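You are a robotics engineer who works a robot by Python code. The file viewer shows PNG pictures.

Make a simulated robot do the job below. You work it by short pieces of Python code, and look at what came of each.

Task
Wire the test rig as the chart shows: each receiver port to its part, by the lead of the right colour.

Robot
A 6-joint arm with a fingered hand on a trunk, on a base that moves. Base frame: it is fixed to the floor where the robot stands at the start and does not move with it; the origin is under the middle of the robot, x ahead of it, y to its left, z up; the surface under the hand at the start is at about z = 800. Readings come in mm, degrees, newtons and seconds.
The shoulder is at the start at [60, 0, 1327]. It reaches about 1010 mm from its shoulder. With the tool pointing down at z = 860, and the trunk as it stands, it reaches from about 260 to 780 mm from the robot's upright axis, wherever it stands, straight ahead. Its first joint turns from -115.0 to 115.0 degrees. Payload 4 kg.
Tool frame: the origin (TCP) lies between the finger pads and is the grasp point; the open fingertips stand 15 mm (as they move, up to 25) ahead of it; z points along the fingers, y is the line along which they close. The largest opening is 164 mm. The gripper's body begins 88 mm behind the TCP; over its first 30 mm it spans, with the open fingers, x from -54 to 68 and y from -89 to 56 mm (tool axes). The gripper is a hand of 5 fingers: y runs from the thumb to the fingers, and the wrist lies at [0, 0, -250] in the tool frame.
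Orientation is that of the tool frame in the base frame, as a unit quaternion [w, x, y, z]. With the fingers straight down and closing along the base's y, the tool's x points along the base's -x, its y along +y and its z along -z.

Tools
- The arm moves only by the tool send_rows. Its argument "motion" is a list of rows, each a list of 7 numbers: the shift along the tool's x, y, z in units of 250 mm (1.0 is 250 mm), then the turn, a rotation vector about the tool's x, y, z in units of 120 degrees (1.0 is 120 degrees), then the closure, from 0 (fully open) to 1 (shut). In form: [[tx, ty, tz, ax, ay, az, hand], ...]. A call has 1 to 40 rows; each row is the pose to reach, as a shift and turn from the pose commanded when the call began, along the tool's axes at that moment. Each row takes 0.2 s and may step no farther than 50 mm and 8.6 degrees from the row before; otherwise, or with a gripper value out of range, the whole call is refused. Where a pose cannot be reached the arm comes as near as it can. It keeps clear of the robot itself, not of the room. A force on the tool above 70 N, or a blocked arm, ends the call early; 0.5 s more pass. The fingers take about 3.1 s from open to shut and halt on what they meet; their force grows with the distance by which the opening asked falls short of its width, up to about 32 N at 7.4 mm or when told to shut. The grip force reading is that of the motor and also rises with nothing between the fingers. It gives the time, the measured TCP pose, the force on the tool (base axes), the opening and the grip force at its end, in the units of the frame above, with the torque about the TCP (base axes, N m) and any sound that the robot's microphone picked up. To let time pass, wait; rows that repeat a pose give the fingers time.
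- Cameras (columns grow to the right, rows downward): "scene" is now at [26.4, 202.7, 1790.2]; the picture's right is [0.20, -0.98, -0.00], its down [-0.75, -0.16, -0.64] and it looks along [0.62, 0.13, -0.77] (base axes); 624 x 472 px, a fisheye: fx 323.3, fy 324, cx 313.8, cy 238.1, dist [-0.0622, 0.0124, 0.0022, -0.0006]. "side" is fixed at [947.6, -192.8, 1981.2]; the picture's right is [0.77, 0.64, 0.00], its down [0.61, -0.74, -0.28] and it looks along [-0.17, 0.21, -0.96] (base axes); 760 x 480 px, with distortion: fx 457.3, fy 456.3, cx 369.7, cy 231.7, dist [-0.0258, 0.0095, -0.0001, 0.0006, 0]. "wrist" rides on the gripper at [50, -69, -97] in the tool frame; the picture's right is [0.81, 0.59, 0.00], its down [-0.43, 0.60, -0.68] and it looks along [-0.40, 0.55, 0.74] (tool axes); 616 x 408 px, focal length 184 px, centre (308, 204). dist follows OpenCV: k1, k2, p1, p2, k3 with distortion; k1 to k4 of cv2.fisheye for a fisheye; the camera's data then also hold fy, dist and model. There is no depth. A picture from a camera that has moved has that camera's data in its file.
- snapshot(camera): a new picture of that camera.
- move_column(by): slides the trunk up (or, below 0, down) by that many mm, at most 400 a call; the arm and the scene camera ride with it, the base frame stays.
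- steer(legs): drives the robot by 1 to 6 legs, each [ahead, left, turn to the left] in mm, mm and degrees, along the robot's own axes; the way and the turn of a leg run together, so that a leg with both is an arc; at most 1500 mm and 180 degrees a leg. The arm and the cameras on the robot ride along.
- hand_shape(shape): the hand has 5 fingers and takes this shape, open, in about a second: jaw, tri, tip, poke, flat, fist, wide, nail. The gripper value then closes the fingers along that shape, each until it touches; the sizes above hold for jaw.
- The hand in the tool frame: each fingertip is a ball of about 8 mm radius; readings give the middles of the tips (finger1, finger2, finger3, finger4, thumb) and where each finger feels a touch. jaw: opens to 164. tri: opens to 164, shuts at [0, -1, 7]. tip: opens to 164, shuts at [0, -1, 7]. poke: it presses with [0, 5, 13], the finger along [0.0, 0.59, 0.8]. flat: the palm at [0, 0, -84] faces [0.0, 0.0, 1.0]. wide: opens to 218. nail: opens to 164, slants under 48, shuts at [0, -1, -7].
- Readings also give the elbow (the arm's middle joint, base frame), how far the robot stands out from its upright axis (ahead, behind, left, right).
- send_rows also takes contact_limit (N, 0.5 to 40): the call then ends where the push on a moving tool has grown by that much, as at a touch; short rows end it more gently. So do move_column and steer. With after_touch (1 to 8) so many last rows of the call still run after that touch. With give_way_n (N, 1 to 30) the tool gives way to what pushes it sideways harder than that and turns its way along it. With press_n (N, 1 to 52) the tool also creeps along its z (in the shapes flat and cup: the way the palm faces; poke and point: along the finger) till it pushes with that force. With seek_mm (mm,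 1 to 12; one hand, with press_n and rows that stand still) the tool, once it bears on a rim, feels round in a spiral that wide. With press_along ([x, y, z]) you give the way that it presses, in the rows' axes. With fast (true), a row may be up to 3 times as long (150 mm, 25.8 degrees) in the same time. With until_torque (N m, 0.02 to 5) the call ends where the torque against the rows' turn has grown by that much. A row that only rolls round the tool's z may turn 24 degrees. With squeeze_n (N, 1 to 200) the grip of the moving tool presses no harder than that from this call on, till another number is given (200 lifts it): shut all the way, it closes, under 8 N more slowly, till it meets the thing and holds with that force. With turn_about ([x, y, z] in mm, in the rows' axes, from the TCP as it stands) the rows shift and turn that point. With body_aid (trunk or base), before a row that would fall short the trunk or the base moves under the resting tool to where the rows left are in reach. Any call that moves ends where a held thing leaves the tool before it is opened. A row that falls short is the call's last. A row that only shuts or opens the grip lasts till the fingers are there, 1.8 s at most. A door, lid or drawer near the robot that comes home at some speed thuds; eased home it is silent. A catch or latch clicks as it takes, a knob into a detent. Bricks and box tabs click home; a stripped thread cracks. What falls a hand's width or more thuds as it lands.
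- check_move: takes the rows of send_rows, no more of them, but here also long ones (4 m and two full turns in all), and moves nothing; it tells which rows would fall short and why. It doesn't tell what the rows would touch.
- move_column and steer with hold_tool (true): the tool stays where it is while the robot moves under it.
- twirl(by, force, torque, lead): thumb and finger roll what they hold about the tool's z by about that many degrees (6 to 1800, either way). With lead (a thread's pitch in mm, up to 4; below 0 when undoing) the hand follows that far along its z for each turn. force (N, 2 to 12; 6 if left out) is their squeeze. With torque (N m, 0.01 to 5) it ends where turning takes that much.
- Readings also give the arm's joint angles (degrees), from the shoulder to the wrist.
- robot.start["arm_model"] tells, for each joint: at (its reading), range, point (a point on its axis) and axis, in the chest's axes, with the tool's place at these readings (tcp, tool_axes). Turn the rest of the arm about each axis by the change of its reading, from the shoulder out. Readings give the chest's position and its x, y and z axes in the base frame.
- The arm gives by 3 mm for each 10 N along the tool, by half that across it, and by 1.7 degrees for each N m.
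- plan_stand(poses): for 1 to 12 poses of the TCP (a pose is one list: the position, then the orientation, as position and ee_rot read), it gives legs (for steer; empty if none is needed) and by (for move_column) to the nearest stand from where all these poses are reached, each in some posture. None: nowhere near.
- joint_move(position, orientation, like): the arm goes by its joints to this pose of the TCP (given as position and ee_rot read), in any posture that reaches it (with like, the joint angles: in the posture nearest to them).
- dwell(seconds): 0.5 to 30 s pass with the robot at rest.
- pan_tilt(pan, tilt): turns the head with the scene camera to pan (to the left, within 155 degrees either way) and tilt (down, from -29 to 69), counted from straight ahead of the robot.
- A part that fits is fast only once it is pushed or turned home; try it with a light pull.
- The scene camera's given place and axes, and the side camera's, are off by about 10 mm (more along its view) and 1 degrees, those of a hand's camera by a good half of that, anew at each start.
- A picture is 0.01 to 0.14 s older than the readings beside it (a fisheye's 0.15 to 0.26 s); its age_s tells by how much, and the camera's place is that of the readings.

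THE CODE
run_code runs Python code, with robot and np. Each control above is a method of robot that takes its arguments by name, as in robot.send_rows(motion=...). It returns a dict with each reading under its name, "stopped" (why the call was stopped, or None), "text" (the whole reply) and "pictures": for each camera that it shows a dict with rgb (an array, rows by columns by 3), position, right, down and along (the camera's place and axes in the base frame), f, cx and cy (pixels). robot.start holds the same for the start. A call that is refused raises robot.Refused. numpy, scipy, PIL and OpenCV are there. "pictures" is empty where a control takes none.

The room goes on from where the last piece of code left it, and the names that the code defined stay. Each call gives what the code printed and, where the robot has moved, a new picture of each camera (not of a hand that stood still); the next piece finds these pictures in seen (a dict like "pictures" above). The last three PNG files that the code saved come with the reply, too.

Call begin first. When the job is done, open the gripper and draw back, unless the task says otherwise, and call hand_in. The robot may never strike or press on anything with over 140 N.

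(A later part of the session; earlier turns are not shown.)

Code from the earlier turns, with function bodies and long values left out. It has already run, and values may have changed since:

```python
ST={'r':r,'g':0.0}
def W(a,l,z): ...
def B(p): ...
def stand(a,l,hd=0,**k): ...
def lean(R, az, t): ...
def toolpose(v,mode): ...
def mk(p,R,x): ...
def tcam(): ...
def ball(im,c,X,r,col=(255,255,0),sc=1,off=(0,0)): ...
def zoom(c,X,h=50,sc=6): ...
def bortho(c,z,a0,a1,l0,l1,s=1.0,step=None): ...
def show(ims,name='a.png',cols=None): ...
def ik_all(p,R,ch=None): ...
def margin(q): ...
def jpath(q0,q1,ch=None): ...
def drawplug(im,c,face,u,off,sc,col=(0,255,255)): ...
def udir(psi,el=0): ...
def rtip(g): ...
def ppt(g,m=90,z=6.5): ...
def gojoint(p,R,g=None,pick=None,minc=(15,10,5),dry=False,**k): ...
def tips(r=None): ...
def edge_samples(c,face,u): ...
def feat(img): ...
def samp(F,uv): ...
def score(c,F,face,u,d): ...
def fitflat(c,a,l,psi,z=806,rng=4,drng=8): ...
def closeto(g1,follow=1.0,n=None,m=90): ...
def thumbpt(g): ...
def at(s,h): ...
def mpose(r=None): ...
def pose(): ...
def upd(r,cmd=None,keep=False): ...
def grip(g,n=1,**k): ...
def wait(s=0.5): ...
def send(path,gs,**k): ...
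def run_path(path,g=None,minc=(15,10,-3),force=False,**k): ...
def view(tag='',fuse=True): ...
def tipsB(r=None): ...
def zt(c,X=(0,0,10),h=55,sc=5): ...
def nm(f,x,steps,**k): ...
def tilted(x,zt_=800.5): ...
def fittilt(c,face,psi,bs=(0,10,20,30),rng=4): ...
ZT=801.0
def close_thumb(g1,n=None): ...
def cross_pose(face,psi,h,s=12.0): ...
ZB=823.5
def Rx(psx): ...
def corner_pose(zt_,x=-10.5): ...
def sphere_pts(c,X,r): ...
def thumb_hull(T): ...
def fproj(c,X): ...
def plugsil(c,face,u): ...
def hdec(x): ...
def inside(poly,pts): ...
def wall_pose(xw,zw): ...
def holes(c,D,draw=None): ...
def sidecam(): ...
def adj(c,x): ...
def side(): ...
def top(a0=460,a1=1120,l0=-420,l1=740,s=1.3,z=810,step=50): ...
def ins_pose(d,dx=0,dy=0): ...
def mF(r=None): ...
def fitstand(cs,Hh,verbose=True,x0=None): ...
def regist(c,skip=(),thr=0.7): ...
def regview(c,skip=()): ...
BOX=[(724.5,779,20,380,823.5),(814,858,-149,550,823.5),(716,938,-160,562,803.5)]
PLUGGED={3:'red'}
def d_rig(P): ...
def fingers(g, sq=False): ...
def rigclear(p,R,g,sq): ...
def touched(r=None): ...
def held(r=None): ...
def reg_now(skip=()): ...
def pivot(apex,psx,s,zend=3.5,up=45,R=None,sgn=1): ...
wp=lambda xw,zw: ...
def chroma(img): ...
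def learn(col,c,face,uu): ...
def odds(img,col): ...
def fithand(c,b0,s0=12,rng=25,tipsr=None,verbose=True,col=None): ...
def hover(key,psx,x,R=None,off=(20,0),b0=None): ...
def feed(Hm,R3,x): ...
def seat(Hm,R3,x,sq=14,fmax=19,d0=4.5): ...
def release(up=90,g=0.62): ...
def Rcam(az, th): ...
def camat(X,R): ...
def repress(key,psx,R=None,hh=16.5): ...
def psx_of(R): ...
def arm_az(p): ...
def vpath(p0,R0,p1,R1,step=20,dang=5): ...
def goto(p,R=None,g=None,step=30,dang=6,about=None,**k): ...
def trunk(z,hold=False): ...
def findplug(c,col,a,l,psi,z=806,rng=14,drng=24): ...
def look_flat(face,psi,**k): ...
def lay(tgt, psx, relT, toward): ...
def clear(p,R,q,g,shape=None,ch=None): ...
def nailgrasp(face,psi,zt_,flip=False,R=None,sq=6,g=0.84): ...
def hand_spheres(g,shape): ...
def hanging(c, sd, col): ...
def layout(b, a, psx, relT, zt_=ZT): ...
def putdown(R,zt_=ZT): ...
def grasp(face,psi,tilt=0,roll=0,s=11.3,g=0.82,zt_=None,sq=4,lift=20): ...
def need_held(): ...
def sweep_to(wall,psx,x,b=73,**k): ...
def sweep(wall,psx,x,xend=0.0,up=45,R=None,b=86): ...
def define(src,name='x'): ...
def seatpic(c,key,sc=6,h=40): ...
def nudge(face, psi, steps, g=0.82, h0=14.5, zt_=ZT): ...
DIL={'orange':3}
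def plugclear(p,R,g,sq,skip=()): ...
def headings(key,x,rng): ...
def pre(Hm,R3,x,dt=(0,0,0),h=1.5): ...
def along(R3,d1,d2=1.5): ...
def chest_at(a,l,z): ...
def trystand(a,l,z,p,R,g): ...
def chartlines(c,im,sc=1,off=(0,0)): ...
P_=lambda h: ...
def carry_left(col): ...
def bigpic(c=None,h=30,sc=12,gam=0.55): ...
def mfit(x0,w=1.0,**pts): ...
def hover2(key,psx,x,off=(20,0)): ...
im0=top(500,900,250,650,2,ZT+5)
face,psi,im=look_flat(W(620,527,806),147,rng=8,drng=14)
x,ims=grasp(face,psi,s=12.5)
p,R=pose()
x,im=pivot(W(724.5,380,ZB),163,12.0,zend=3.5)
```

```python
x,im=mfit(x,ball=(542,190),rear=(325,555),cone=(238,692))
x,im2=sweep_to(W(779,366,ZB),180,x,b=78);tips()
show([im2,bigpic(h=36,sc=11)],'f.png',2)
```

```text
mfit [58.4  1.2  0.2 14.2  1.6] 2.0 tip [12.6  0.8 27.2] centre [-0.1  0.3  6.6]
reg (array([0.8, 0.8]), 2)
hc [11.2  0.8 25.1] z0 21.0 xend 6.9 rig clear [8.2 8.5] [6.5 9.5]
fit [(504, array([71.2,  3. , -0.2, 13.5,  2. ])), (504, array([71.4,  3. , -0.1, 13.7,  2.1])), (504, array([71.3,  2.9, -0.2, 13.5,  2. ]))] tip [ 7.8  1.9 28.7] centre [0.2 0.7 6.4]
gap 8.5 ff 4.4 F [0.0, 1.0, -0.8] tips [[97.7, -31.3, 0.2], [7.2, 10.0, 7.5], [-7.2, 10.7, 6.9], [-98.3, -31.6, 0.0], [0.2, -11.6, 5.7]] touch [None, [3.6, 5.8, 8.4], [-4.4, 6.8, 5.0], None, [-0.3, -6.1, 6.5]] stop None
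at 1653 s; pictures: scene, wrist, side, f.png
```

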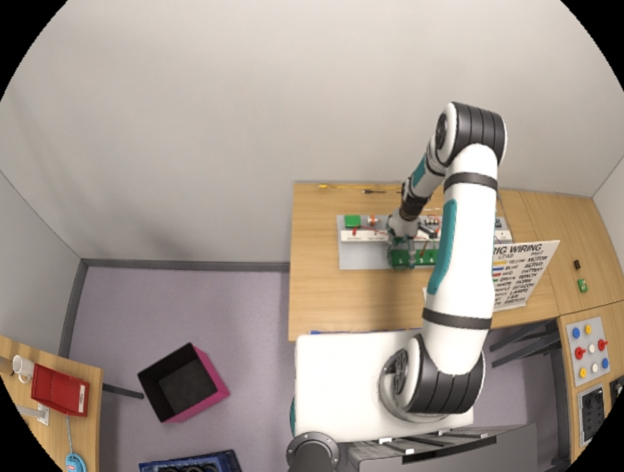

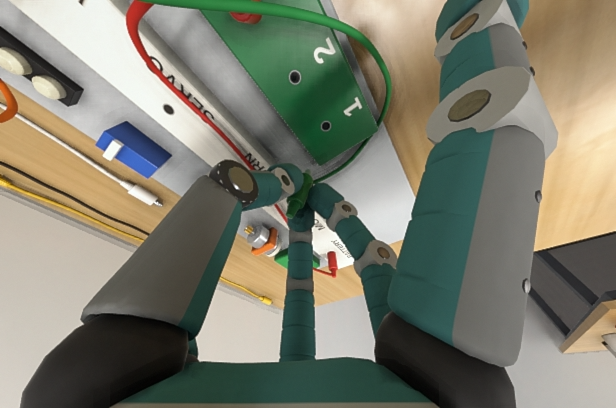

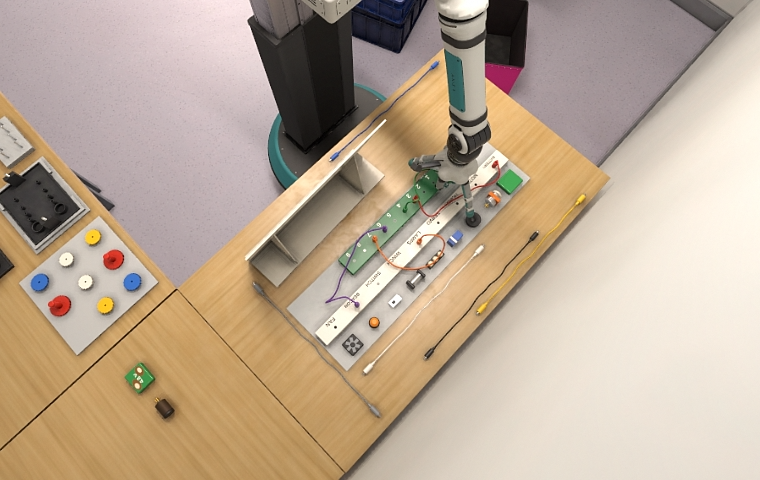

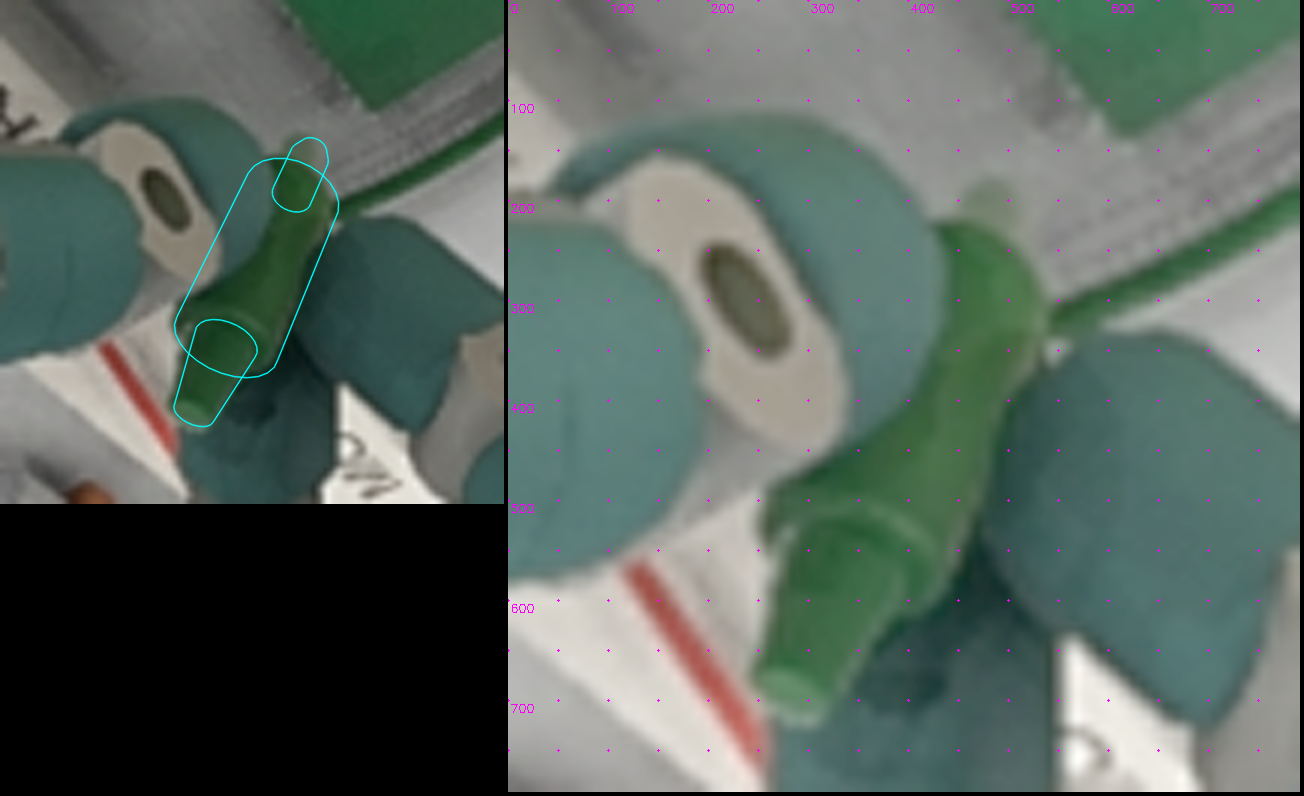

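```python
x,im=mfit(x,ball=(480,213),rear=(342,555),cone=(285,695))
headings('WINCH',x,[190,200,210,220,230,240])
R=Rx(180);p,_=pose();goto(np.r_[p[:2],980],R,step=10)
goto(W(820,320,1130),R,step=12);need_held()
stand(224,300,hold_tool=True)
goto(W(920,230,1110),Rx(215),step=12);goto(W(960,195,960),step=10);wait()
goto(W(900,155,930),step=8);need_held();wait()
show([bigpic(h=36,sc=7)],'f.png',1)
```

```text
mfit [71.8  1.   0.7 13.9  1.7] 1.4 tip [ 6.8  0.8 29.4] centre [-0.7  0.4  6.7]
190 plugs [30.4, 27.6, 24.4, 21.0] splayed [np.float64(7.7), np.float64(20.7)]
200 plugs [25.8, 22.3, 18.9, 14.0] splayed [np.float64(7.7), np.float64(20.7)]
210 plugs [22.6, 19.1, 15.5, 9.5] splayed [np.float64(7.7), np.float64(20.7)]
220 plugs [22.4, 18.9, 15.2, 9.2] splayed [np.float64(10.9), np.float64(20.7)]
230 plugs [25.4, 21.8, 18.4, 13.2] splayed [np.float64(9.9), np.float64(25.1)]
240 plugs [29.8, 27.1, 23.7, 18.8] splayed [np.float64(7.7), np.float64(20.7)]
stand [227.1 297.2] 0.2999999999999998 None
at 1672 s; pictures: scene, wrist, side, f.png
```

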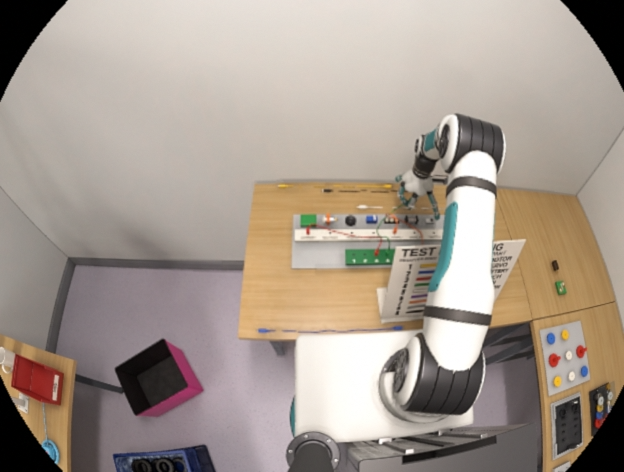

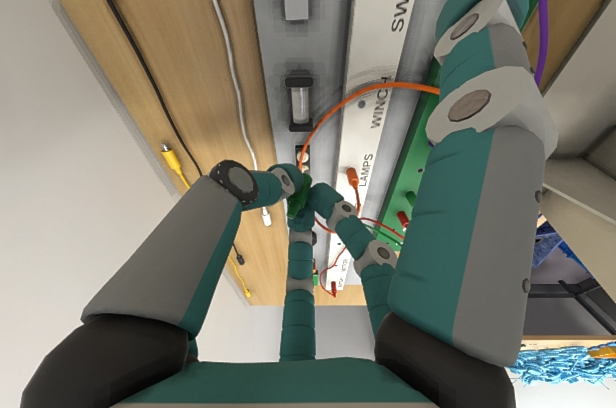

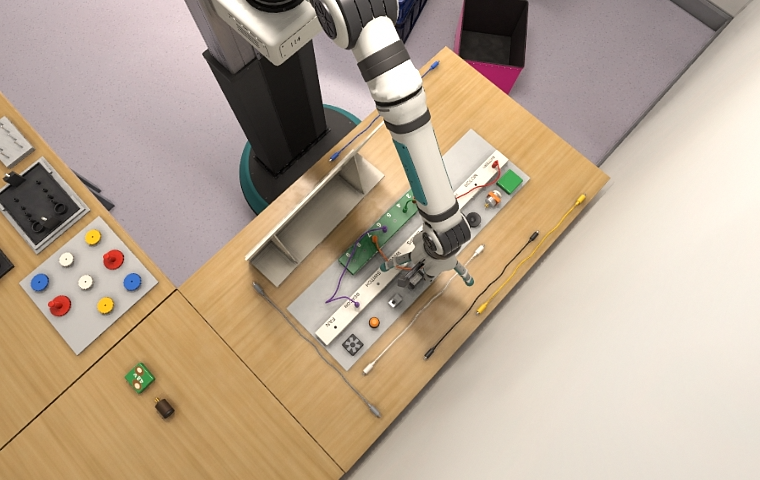

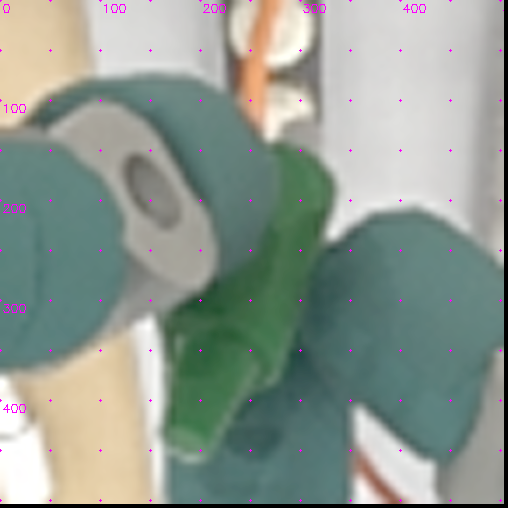

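```python
Hm,R3,c=hover2('WINCH',225,x)
bigpic(c,h=36,sc=6);im,off,sc=ST['big'];im=im.copy();drawplug(im,tcam(),*hdec(x),off,sc)
ims=pre(Hm,R3,x);print(mF());show([im]+ims,'f.png',3)
```

```text
reg (array([ 0.1, -0.2]), 2)
hole WINCH [-0. -0.] 1.44
[-0.3  0.2  0.5]
at 1678 s; pictures: scene, wrist, side, f.png
```

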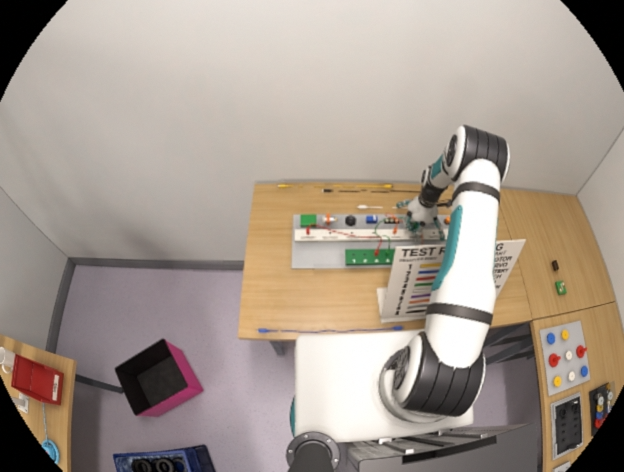

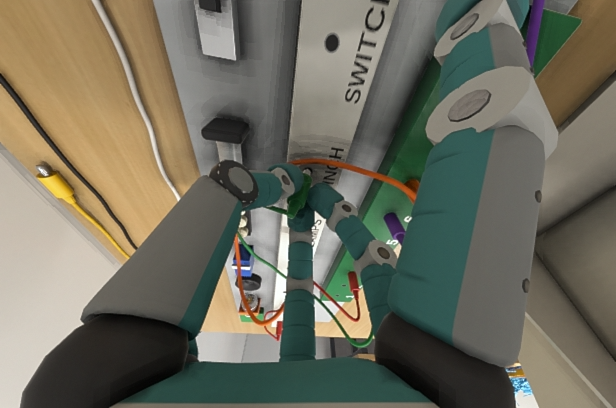

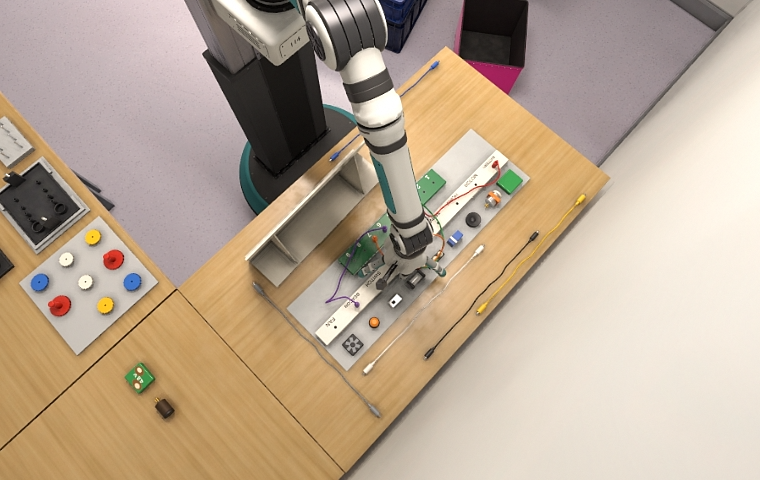

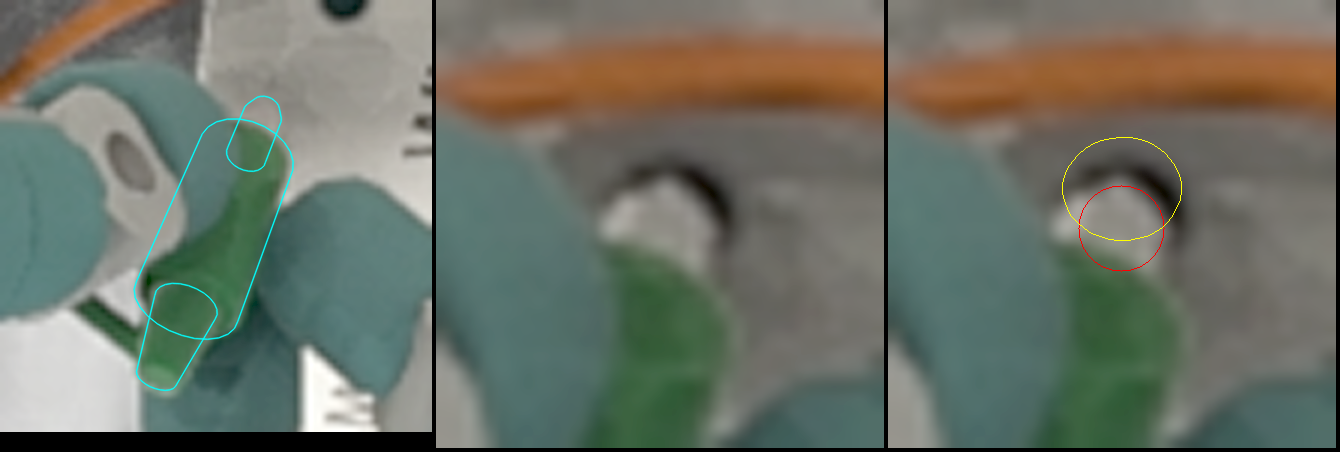

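```python
d=(-0.5,2.1,4.0);im=along(R3,d,1.0);Hm=Hm+R3@np.array([d[0],d[1],0])*0.7
show([im],'f.png',1)
```

```text
fed [0.5 0.2 2.2] None
at 1681 s; pictures: scene, wrist, side, f.png
```

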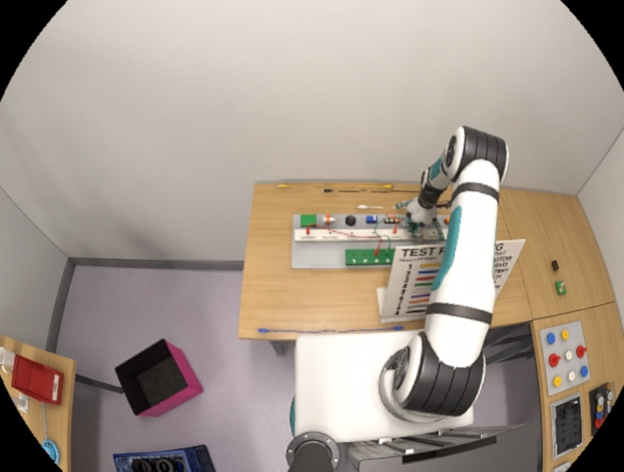

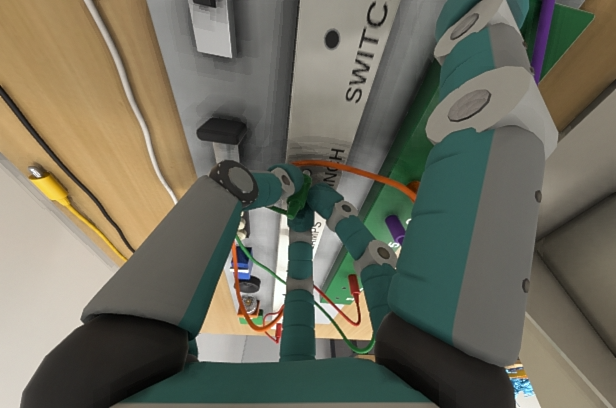

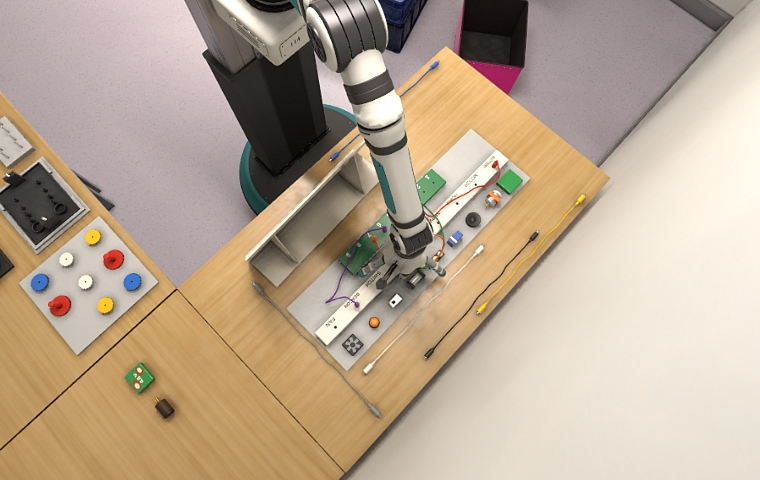

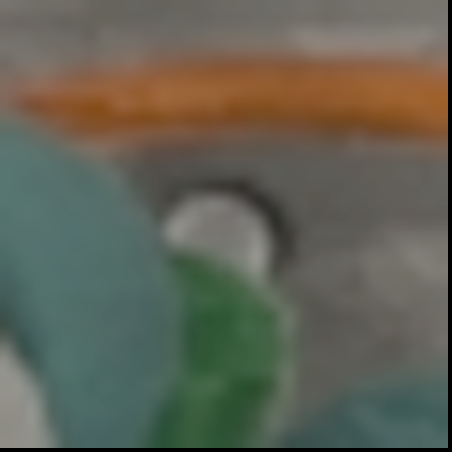

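```python
dep,Fp=seat(Hm,R3,x);print(tipsB()[[1,2,4],2]-ZB);tips()
im0=bigpic(view(fuse=False),h=36,sc=6)
PLUGGED['WINCH']='green'
c=release(up=100);show([im0]+seatpic(c,'WINCH'),'f.png',3)
```

```text
upright [0.4 0.5 1.3] None
  d 6.0 depth 4.4 F [1.1 0.2 2.9] gap 7.8  
  d 7.5 depth 5.3 F [ 1.4 -0.3  4.5] gap 7.8  
  d 9.0 depth 5.5 F [ 1.9 -0.3  5. ] gap 7.9  
  d 10.5 depth 6.2 F [1.2 0.5 6.1] gap 7.9  
  d 12.0 depth 7.1 F [0.2 0.4 7.4] gap 8.6  
  d 13.5 depth 9.0 F [-0.5  0.7  7. ] gap 8.6  
  d 15.0 depth 12.7 F [0.2 1.  8.5] gap 8.6  
  d 16.2 depth 12.9 F [-0.7  0.1 10. ] gap 8.6  
  d 17.4 depth 13.2 F [-2.4  0.1 14.1] gap 8.7  
  d 18.6 depth 13.3 F [-2.3 -0.1 14.6] gap 8.7  
  d 19.8 depth 13.3 F [-0.6  0.4 14.3] gap 8.7  
  d 21.0 depth 13.6 F [-1.2 -1.3 16.1] gap 8.7  
  d 22.2 depth 13.6 F [-2.5  0.3 21.6] gap 8.7  
unloaded depth 11.2 F [ 0.3 -2.9  0.4]; pull -2.8 N; end [-0.3 -0.5 -0.1]
[13.1 12.8 13.1]
gap 7.7 ff 9.4 F [-0.2, 0.2, -0.2] tips [[89.5, -28.9, 5.6], [6.3, 9.2, 6.2], [-7.8, 10.7, 6.5], [-89.4, -29.2, 4.9], [0.1, -8.7, 6.2]] touch [None, [2.3, 4.4, 6.3], [-5.2, 5.1, 5.6], None, [-0.8, -6.4, 6.6]] stop None
at 1713 s; pictures: scene, wrist, side, f.png
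```

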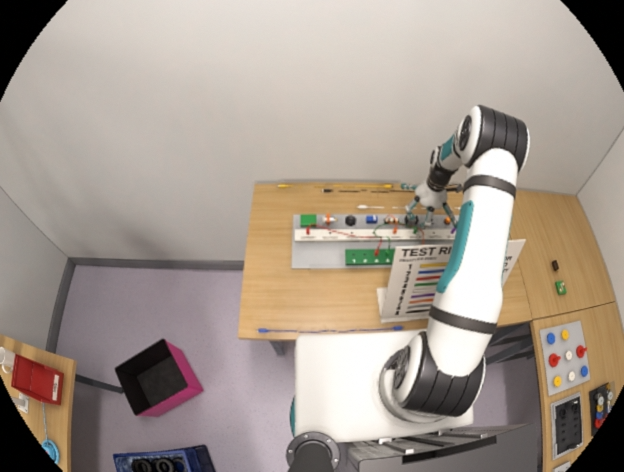

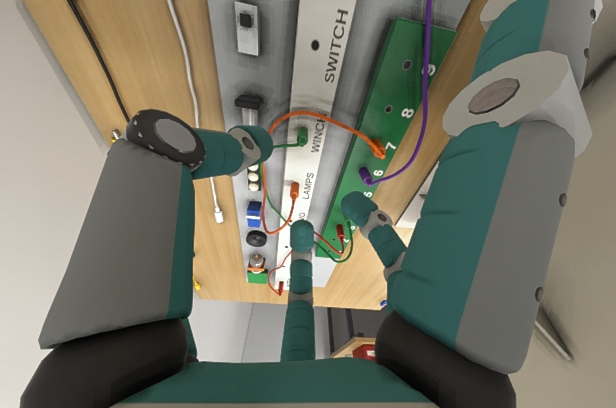

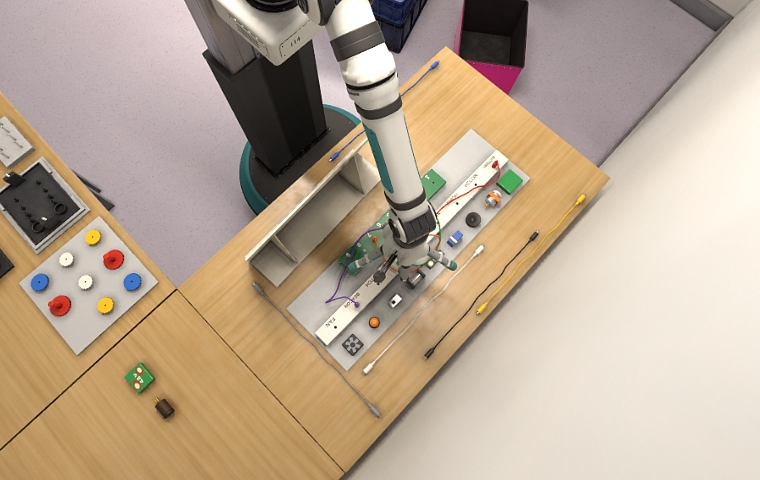

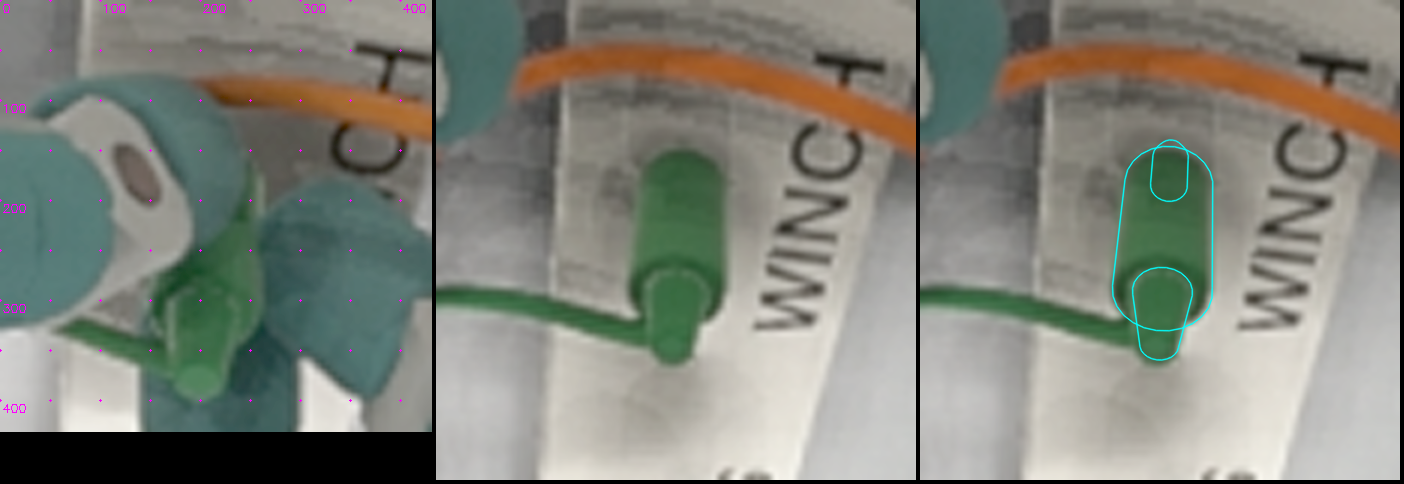

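```python
p,R=pose();goto(W(880,200,1050),R)
stand(255,130,hold_tool=True)
upd(robot.hand_shape(shape='nail'));ST['g']=0.0;grip(0.72,2)
goto(W(965,300,940),Rx(270),step=20)
face,psi,im=look_flat(W(968,313,806),90,flip=True,rng=7,drng=8,h=34)
show([im],'f.png',1)
```

```text
stand [249.7 131.5] 0.5 None
plug [968.5 316.2 806. ] 91.3 0.141
at 1728 s; pictures: scene, wrist, side, f.png
```

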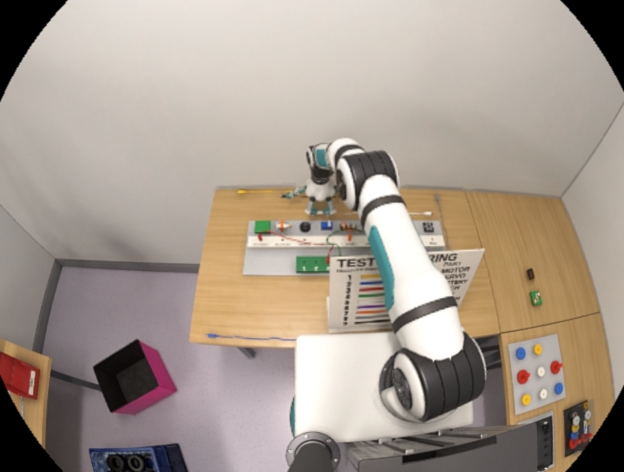

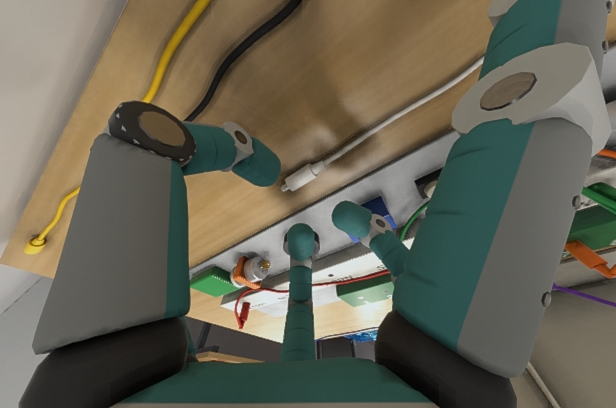

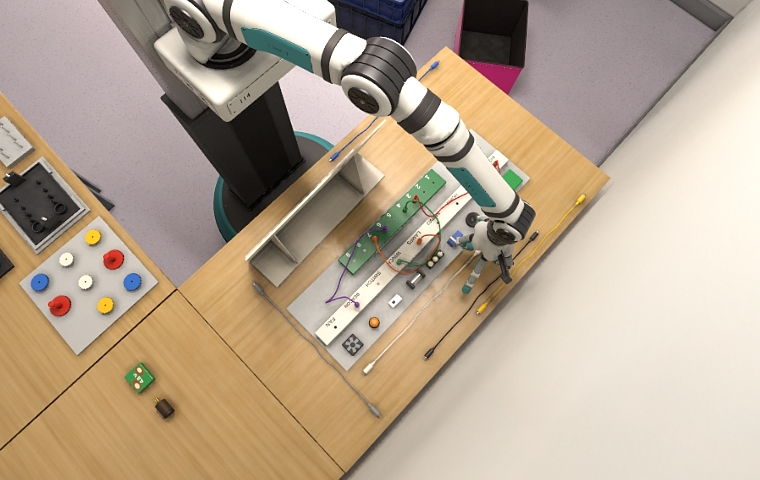

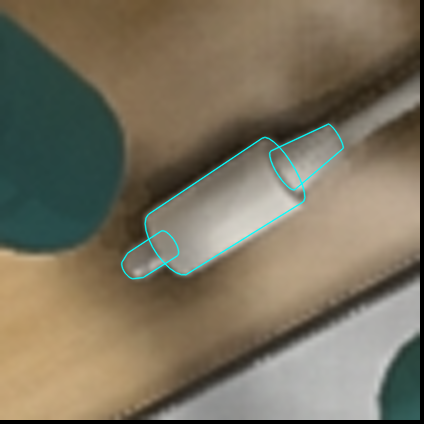

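```python
learn('white',view(fuse=False),face,udir(psi));ST['col']='white'
print(BOX)
for R in (Rx(psi+180),lean(Rx(psi+180),180,3),Rx(psi)):
    p=np.r_[(face-11.8*udir(psi))[:2],ZT+7]-R@np.array([0,-1.4,-7]);S=hand_spheres(0.85,'nail');P=S[:,:3]@R.T+p;d=d_rig(P)-S[:,3]
    for i in np.argsort(d)[:7]: print(S[i],B(P[i]),round(d[i],1))
    print()
```

```text
colour white [35. 34. 31.] 160
[(724.5, 779, 20, 380, 823.5), (814, 858, -149, 550, 823.5), (716, 938, -160, 562, 805.5), (875, 923, np.float64(475.7), np.float64(533.7), 824), (879, 919, np.float64(398.7), np.float64(458.7), 836), (878, 920, np.float64(331.7), np.float64(373.7), 824), (887, 911, np.float64(251.70000000000005), np.float64(301.70000000000005), 838), (889, 909, np.float64(171.7), np.float64(229.7), 824), (884, 914, np.float64(97.69999999999997), np.float64(151.7), 832), (888, 910, np.float64(30.699999999999996), np.float64(66.69999999999999), 832), (884, 914, np.float64(-42.300000000000026), np.float64(-12.300000000000022), 838), (878, 920, np.float64(-124.30000000000001), np.float64(-82.30000000000001), 822)]
[ 35.3  48.5 -40.   11. ] [919.6 268.  841. ] -1.9
[11.9 16.4 -7.   8. ] [951.2 292.1 808. ] -1.0
[-11.9  16.4  -7.    8. ] [950.7 315.9 808. ] -1.0
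[  0.  -20.3  -7.    8. ] [987.7 304.8 808. ] -1.0
[-23.6  32.5 -16.   10. ] [934.4 327.2 817. ] 1.5
[ 23.6  32.5 -16.   10. ] [935.4 280.  817. ] 1.5
[112.2 -36.5 -10.    8. ] [1006.3  192.9  811. ] 2.0

[  0.  -20.3  -7.    8. ] [987.6 304.8 807. ] -2.0
[11.9 16.4 -7.   8. ] [951.2 292.1 808.9] -0.1
[-11.9  16.4  -7.    8. ] [950.7 315.9 808.9] -0.1
[112.2 -36.5 -10.    8. ] [1006.4  192.9  809. ] 0.0
[-112.2  -36.5  -10.     8. ] [1001.5  417.3  809.3] 0.3
[ 35.3  48.5 -40.   11. ] [921.4 268.  843.5] 0.8
[ 23.6  32.5 -16.   10. ] [935.9 280.  818.7] 3.2

[  0. -60. -40.  11.] [910.2 303.1 841. ] -7.7
[112.2 -36.5 -10.    8. ] [931.2 415.8 811. ] -2.5
[-112.2  -36.5  -10.     8. ] [936.2 191.4 811. ] -2.5
[-11.9  16.4  -7.    8. ] [986.8 292.8 808. ] -1.0
[  0.  -20.3  -7.    8. ] [949.9 304.  808. ] -1.0
[11.9 16.4 -7.   8. ] [986.3 316.7 808. ] -1.0
[105.6 -34.3 -16.   10. ] [933.6 409.2 817. ] 1.5
at 1728 s; pictures: none, as the robot has not moved
```

```python
R=lean(Rx(psi+180),180,2)
ims=nailgrasp(face+W(2,0,0),psi,ZT,R=R,g=0.85,sq=7)
show(ims,'f.png',2)
```

```text
STOPPED stopped in row 10: the force on the tool changed by as much as was ask
tips at [9.7 8.8 6.7 7.5 7. ]
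pressed [9.6 8.7 7.1 8.3 6.9] [-0.7, -0.4, 4.0]
gap 12.5 ff 7.0 F [0.2, 0.7, 5.3] tips [[106.9, -34.6, -5.0], [8.6, 11.4, -7.9], [-7.6, 10.5, -8.4], [-106.6, -34.0, -5.1], [0.0, -13.7, -9.5]] touch [[107.0, -34.6, 1.3], [7.9, 5.2, -6.9], [-7.2, 5.5, -6.6], [-106.0, -35.6, 1.4], [0.3, -6.8, -7.3]] stop None
gap 12.0 ff 7.1 F [-0.2, -0.1, 0.2] tips [[95.1, -30.9, 2.3], [8.6, 11.4, -7.9], [-7.8, 10.6, -8.4], [-98.8, -32.7, 1.1], [0.0, -13.1, -7.7]] touch [None, [8.0, 4.9, -7.5], [-7.4, 5.6, -7.0], None, [0.3, -8.5, -6.3]] stop None
at 1738 s; pictures: scene, wrist, side, f.png
```

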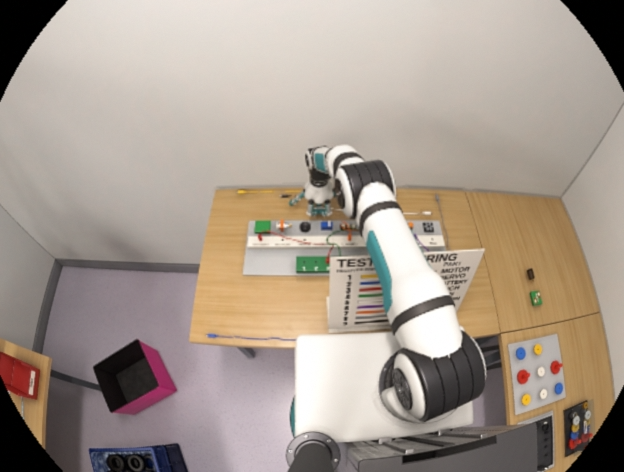

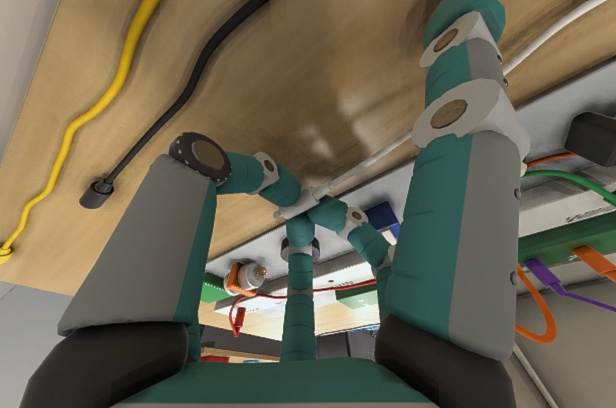

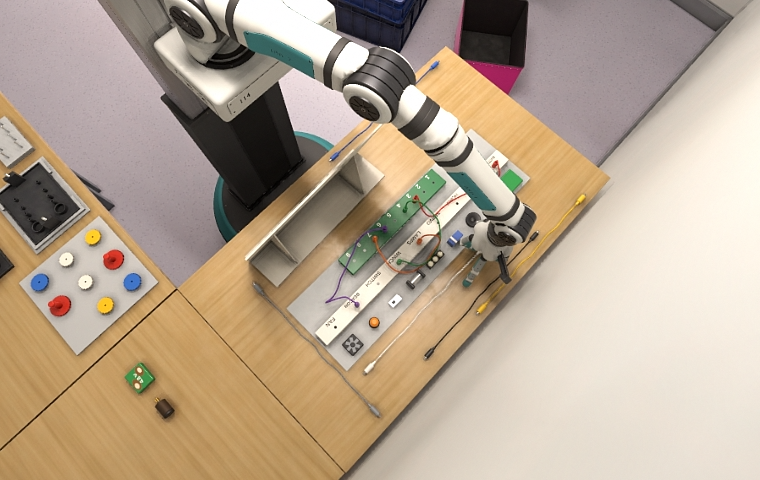

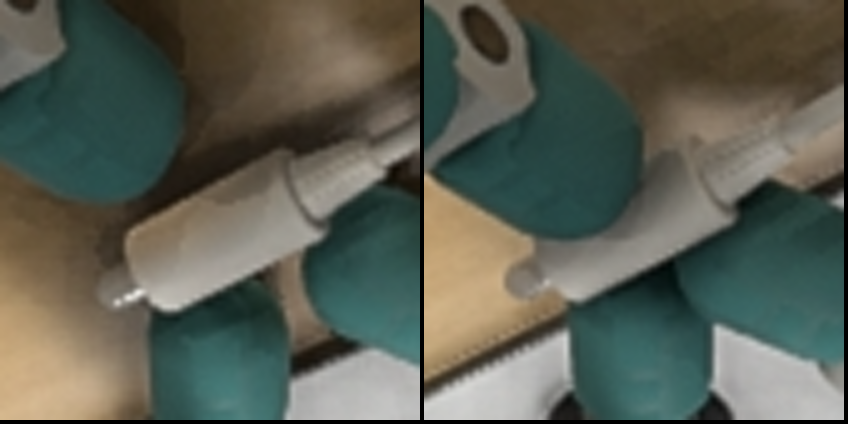

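```python
R=Rx(271)
goto(W(975,295,930),R,step=9,dang=1);goto(W(975,285,1175),R,step=9);need_held()
trunk(1450);wait(1);tips();need_held()
im0=top(850,1110,0,500,1.0,ZT+5);c0=view(fuse=False)
stand(224,450);need_held()
goto(W(760,600,1327),Rx(180),step=10,dang=4);wait(4);need_held();tips()
show([c0['rgb'],zt(view(fuse=False),X=(0,0,-3),h=42,sc=5)],'f.png',2)
```

```text
gap 11.7 ff 7.3 F [0.0, 0.4, 0.3] tips [[89.8, -29.0, 5.1], [8.6, 11.4, -7.9], [-7.9, 10.0, -8.0], [-94.7, -30.8, 3.2], [0.0, -13.1, -7.7]] touch [None, [8.2, 4.6, -7.3], [-8.5, 4.5, -6.7], None, [0.1, -8.0, -7.2]] stop None
stand [228.3 456.7] 0.5999999999999996 None
gap 11.6 ff 6.9 F [-0.3, 0.0, -0.8] tips [[89.8, -29.0, 5.1], [8.6, 11.4, -7.9], [-8.9, 10.4, -7.7], [-94.7, -30.8, 3.2], [0.0, -12.8, -8.4]] touch [None, [8.0, 4.0, -6.4], [-8.1, 3.9, -7.2], None, [-0.2, -7.6, -6.6]] stop None
at 1763 s; pictures: scene, wrist, side, f.png
```

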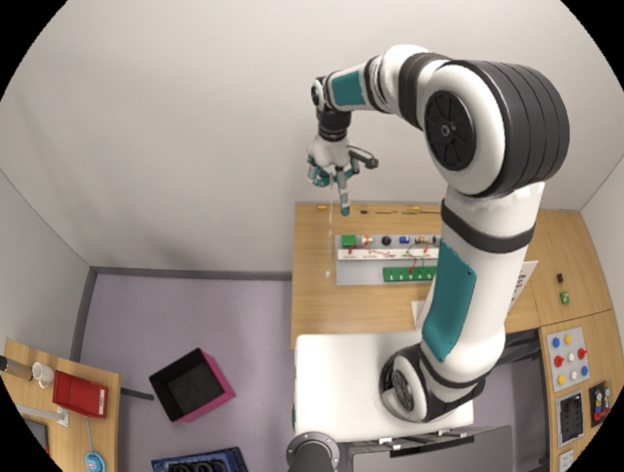

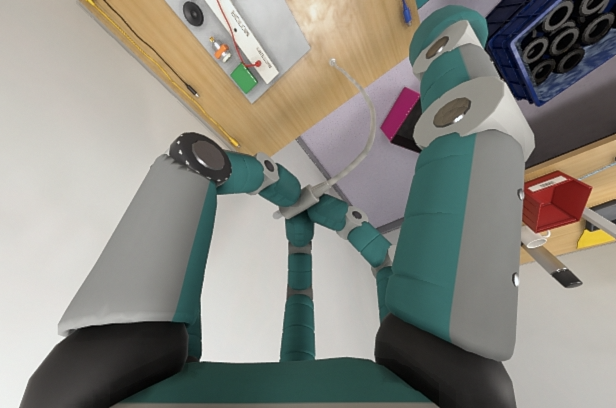

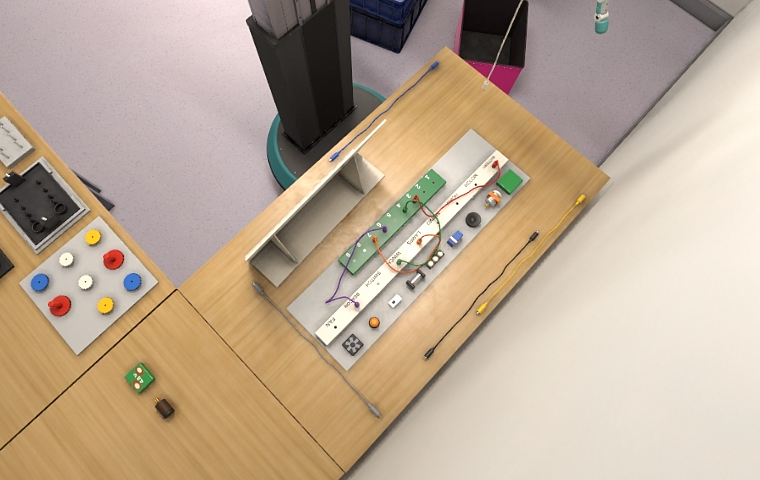

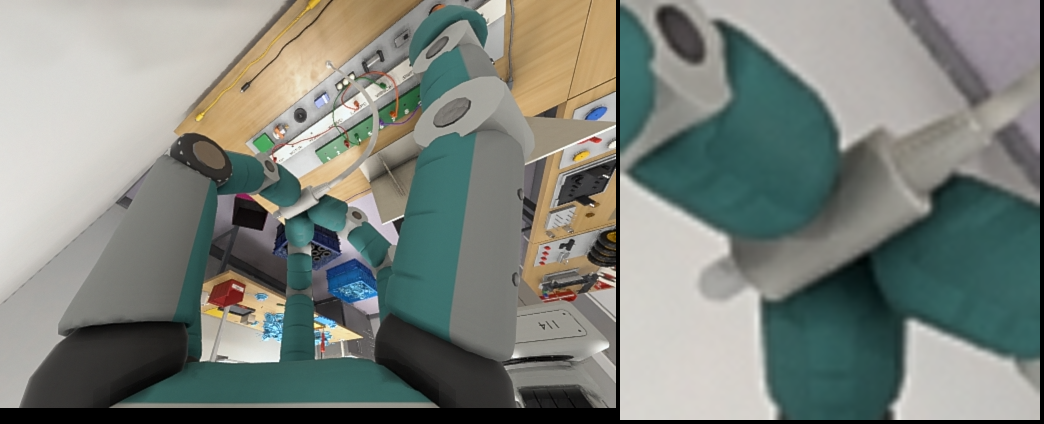

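```python
e,R=layout((548,595),(960,622),180,np.array([72,0,384.]))
need_held();im0=top(470,1110,400,740,1.0,ZT+5)
goto(W(870,618,1010),R,step=9);trunk(1310)
e=W(962,622,ZT+45);goto(e,R,step=8);putdown(R)
goto(pose()[0]+[0,0,90]);upd(robot.hand_shape(shape='tip'));ST['g']=0.0;grip(0.72,2)
show([im0,top(470,1110,400,740,1.0,ZT+5)],'t.png',2)
```

```text
STOPPED stopped in row 10: the force on the tool changed by as much as was ask
tips at [ 6.4  9.   9.2  6.4 10.2]
at 1801 s; pictures: scene, wrist, side, t.png
```

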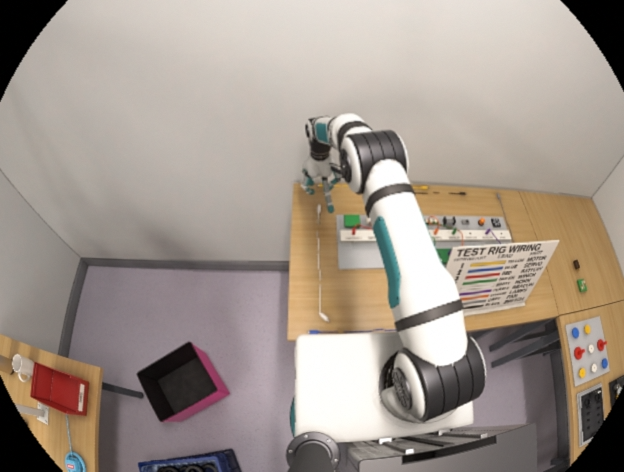

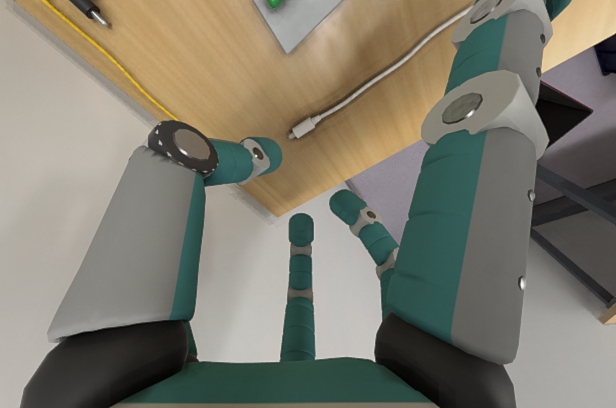

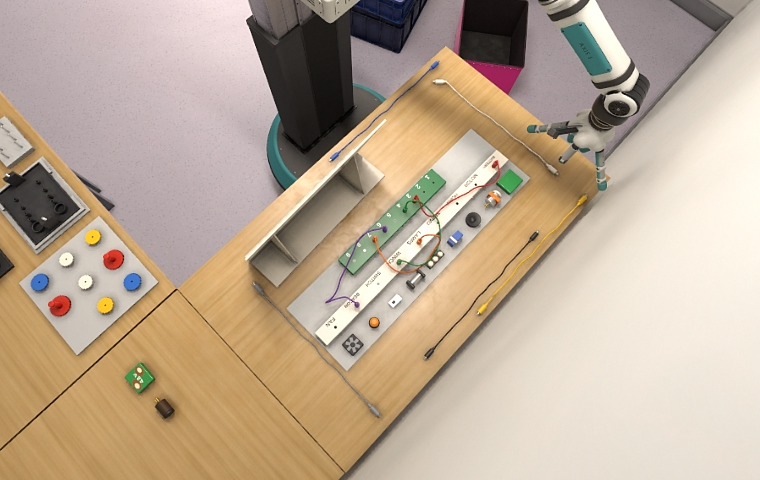

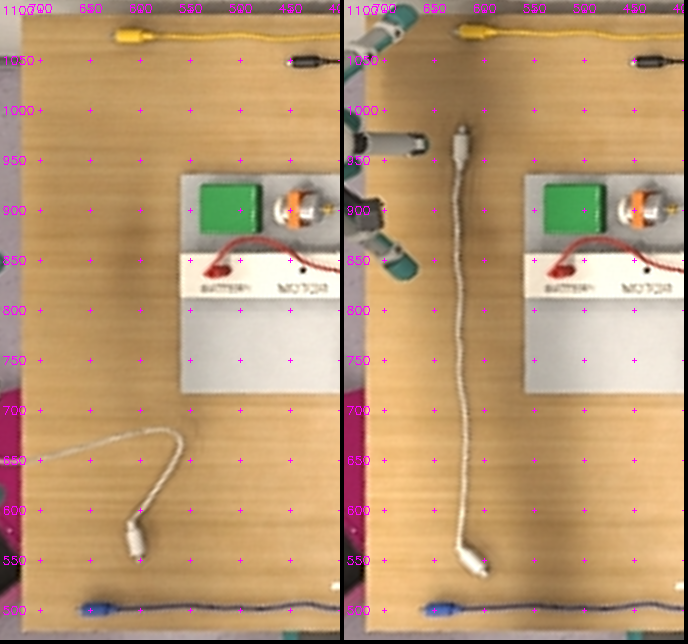

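```python
goto(W(940,622,930),Rx(0),step=15)
ST['minc']=(99,4,99)
try:
    face,psi,im=look_flat(W(975,622,806),0,rng=5,drng=8)
finally: ST['minc']=None
show([im],'f.png',1)
```

```text
plug [975.3 623.2 806. ] -3.4 0.2
at 1811 s; pictures: scene, wrist, side, f.png
```

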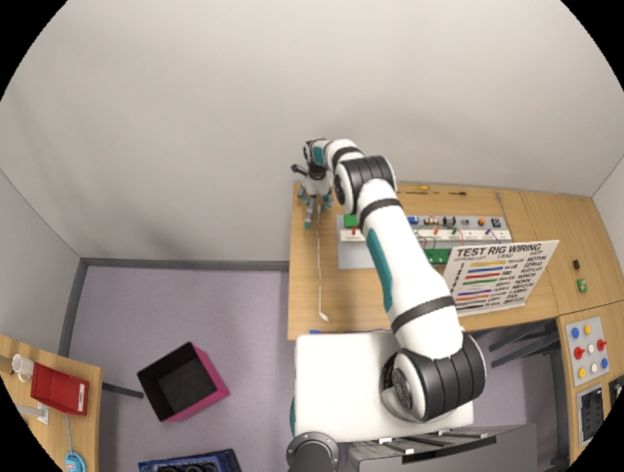

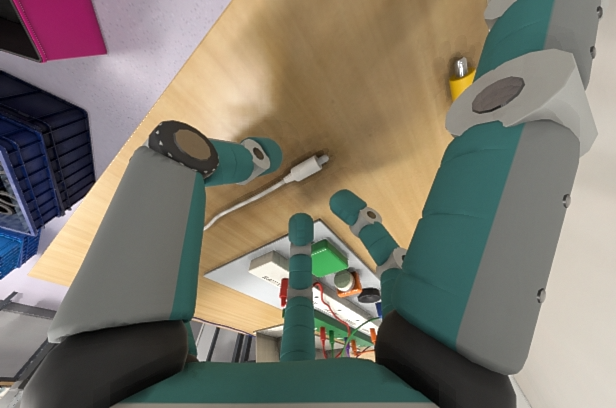

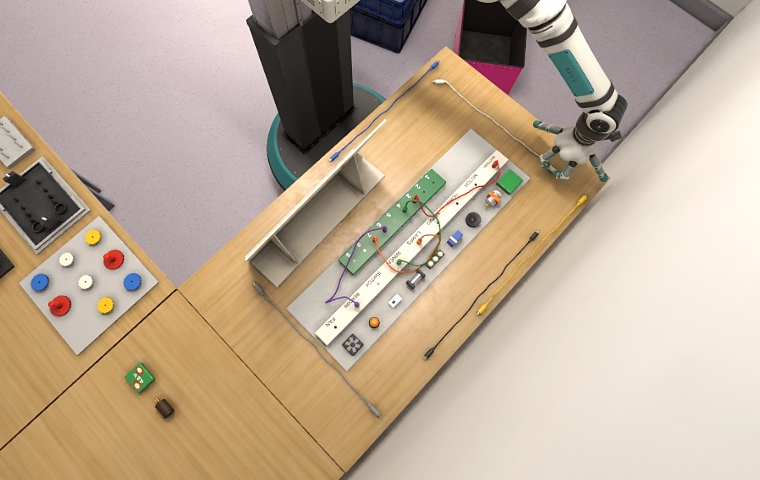

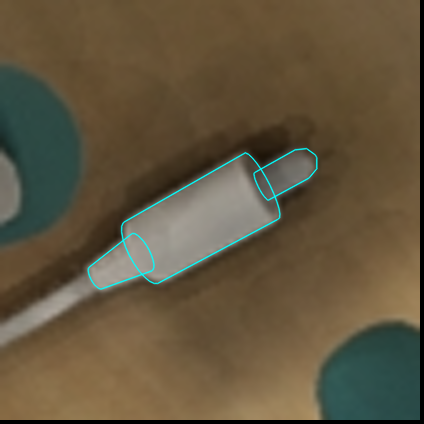

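```python
learn('white',view(fuse=False),face,udir(psi))
ST['minc']=(99,4,99)
try:
    x,ims=grasp(face,psi,s=12.0)
    R=pose()[1];goto(W(930,620,900),R,step=11)
finally: ST['minc']=None
goto(W(830,590,960),Rx(30),step=12,dang=5);goto(W(745,445,930),Rx(120),step=12,dang=5);need_held()
x,im=pivot(W(724.5,380,ZB),163,13.3,zend=3.8)
show(ims+[im],'f.png',3);show([bigpic(h=36,sc=11)],'g.png',1)
```

```text
colour white [35. 34. 32.] 174
rig clear [ 0.5 17. ] [0.5 4. ]
STOPPED stopped in row 8: the force on the tool changed by as much as was aske
tips down at [7.7 7.5 7.3]
gap 9.2 ff 4.2 F [-0.4, 0.1, 0.8] tips [[103.9, -34.4, -3.4], [8.4, 10.8, 6.5], [-7.3, 9.3, 7.1], [-103.8, -33.8, -3.2], [0.2, -13.2, 7.1]] touch [None, [7.2, 5.0, 8.2], [-7.0, 4.5, 8.6], None, [0.6, -7.9, 9.5]] stop None
fit [(541, array([ 6.6,  3.9,  2.6,  9.9, -0.8])), (541, array([ 7.3,  4.5,  2.8, 10.2, -0.6])), (540, array([ 9.7,  5.9,  3.7,  9.6, -0.2]))] tip [19.5 -0.7 11.4] centre [-0.3 -2.1  9.1]
reg (array([ 0.7, -0.3]), 1)
rig clear at the end [3.  7.3]
gap 9.0 ff 4.1 F [-1.3, 1.1, 0.8] tips [[103.9, -34.4, -3.4], [8.0, 10.6, 7.2], [-8.3, 10.3, 7.1], [-103.8, -33.8, -3.2], [-0.7, -11.9, 6.0]] touch [None, [6.5, 6.2, 8.3], [-5.4, 4.8, 4.2], None, [0.3, -5.5, 6.3]] stop None
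fit [(1555, array([104.1,  28.7, -14.7, -75.2,  -2.9])), (1398, array([ 91.1,  24.4, -29.8, -58.9, -11.6])), (1174, array([ 92.7,  24.4, -17.6, -45.4,  -6. ]))] tip [ 28.2 -35.5 -45.4] centre [14.2 -4.2 10.1]
at 1841 s; pictures: scene, wrist, side, f.png, g.png
```

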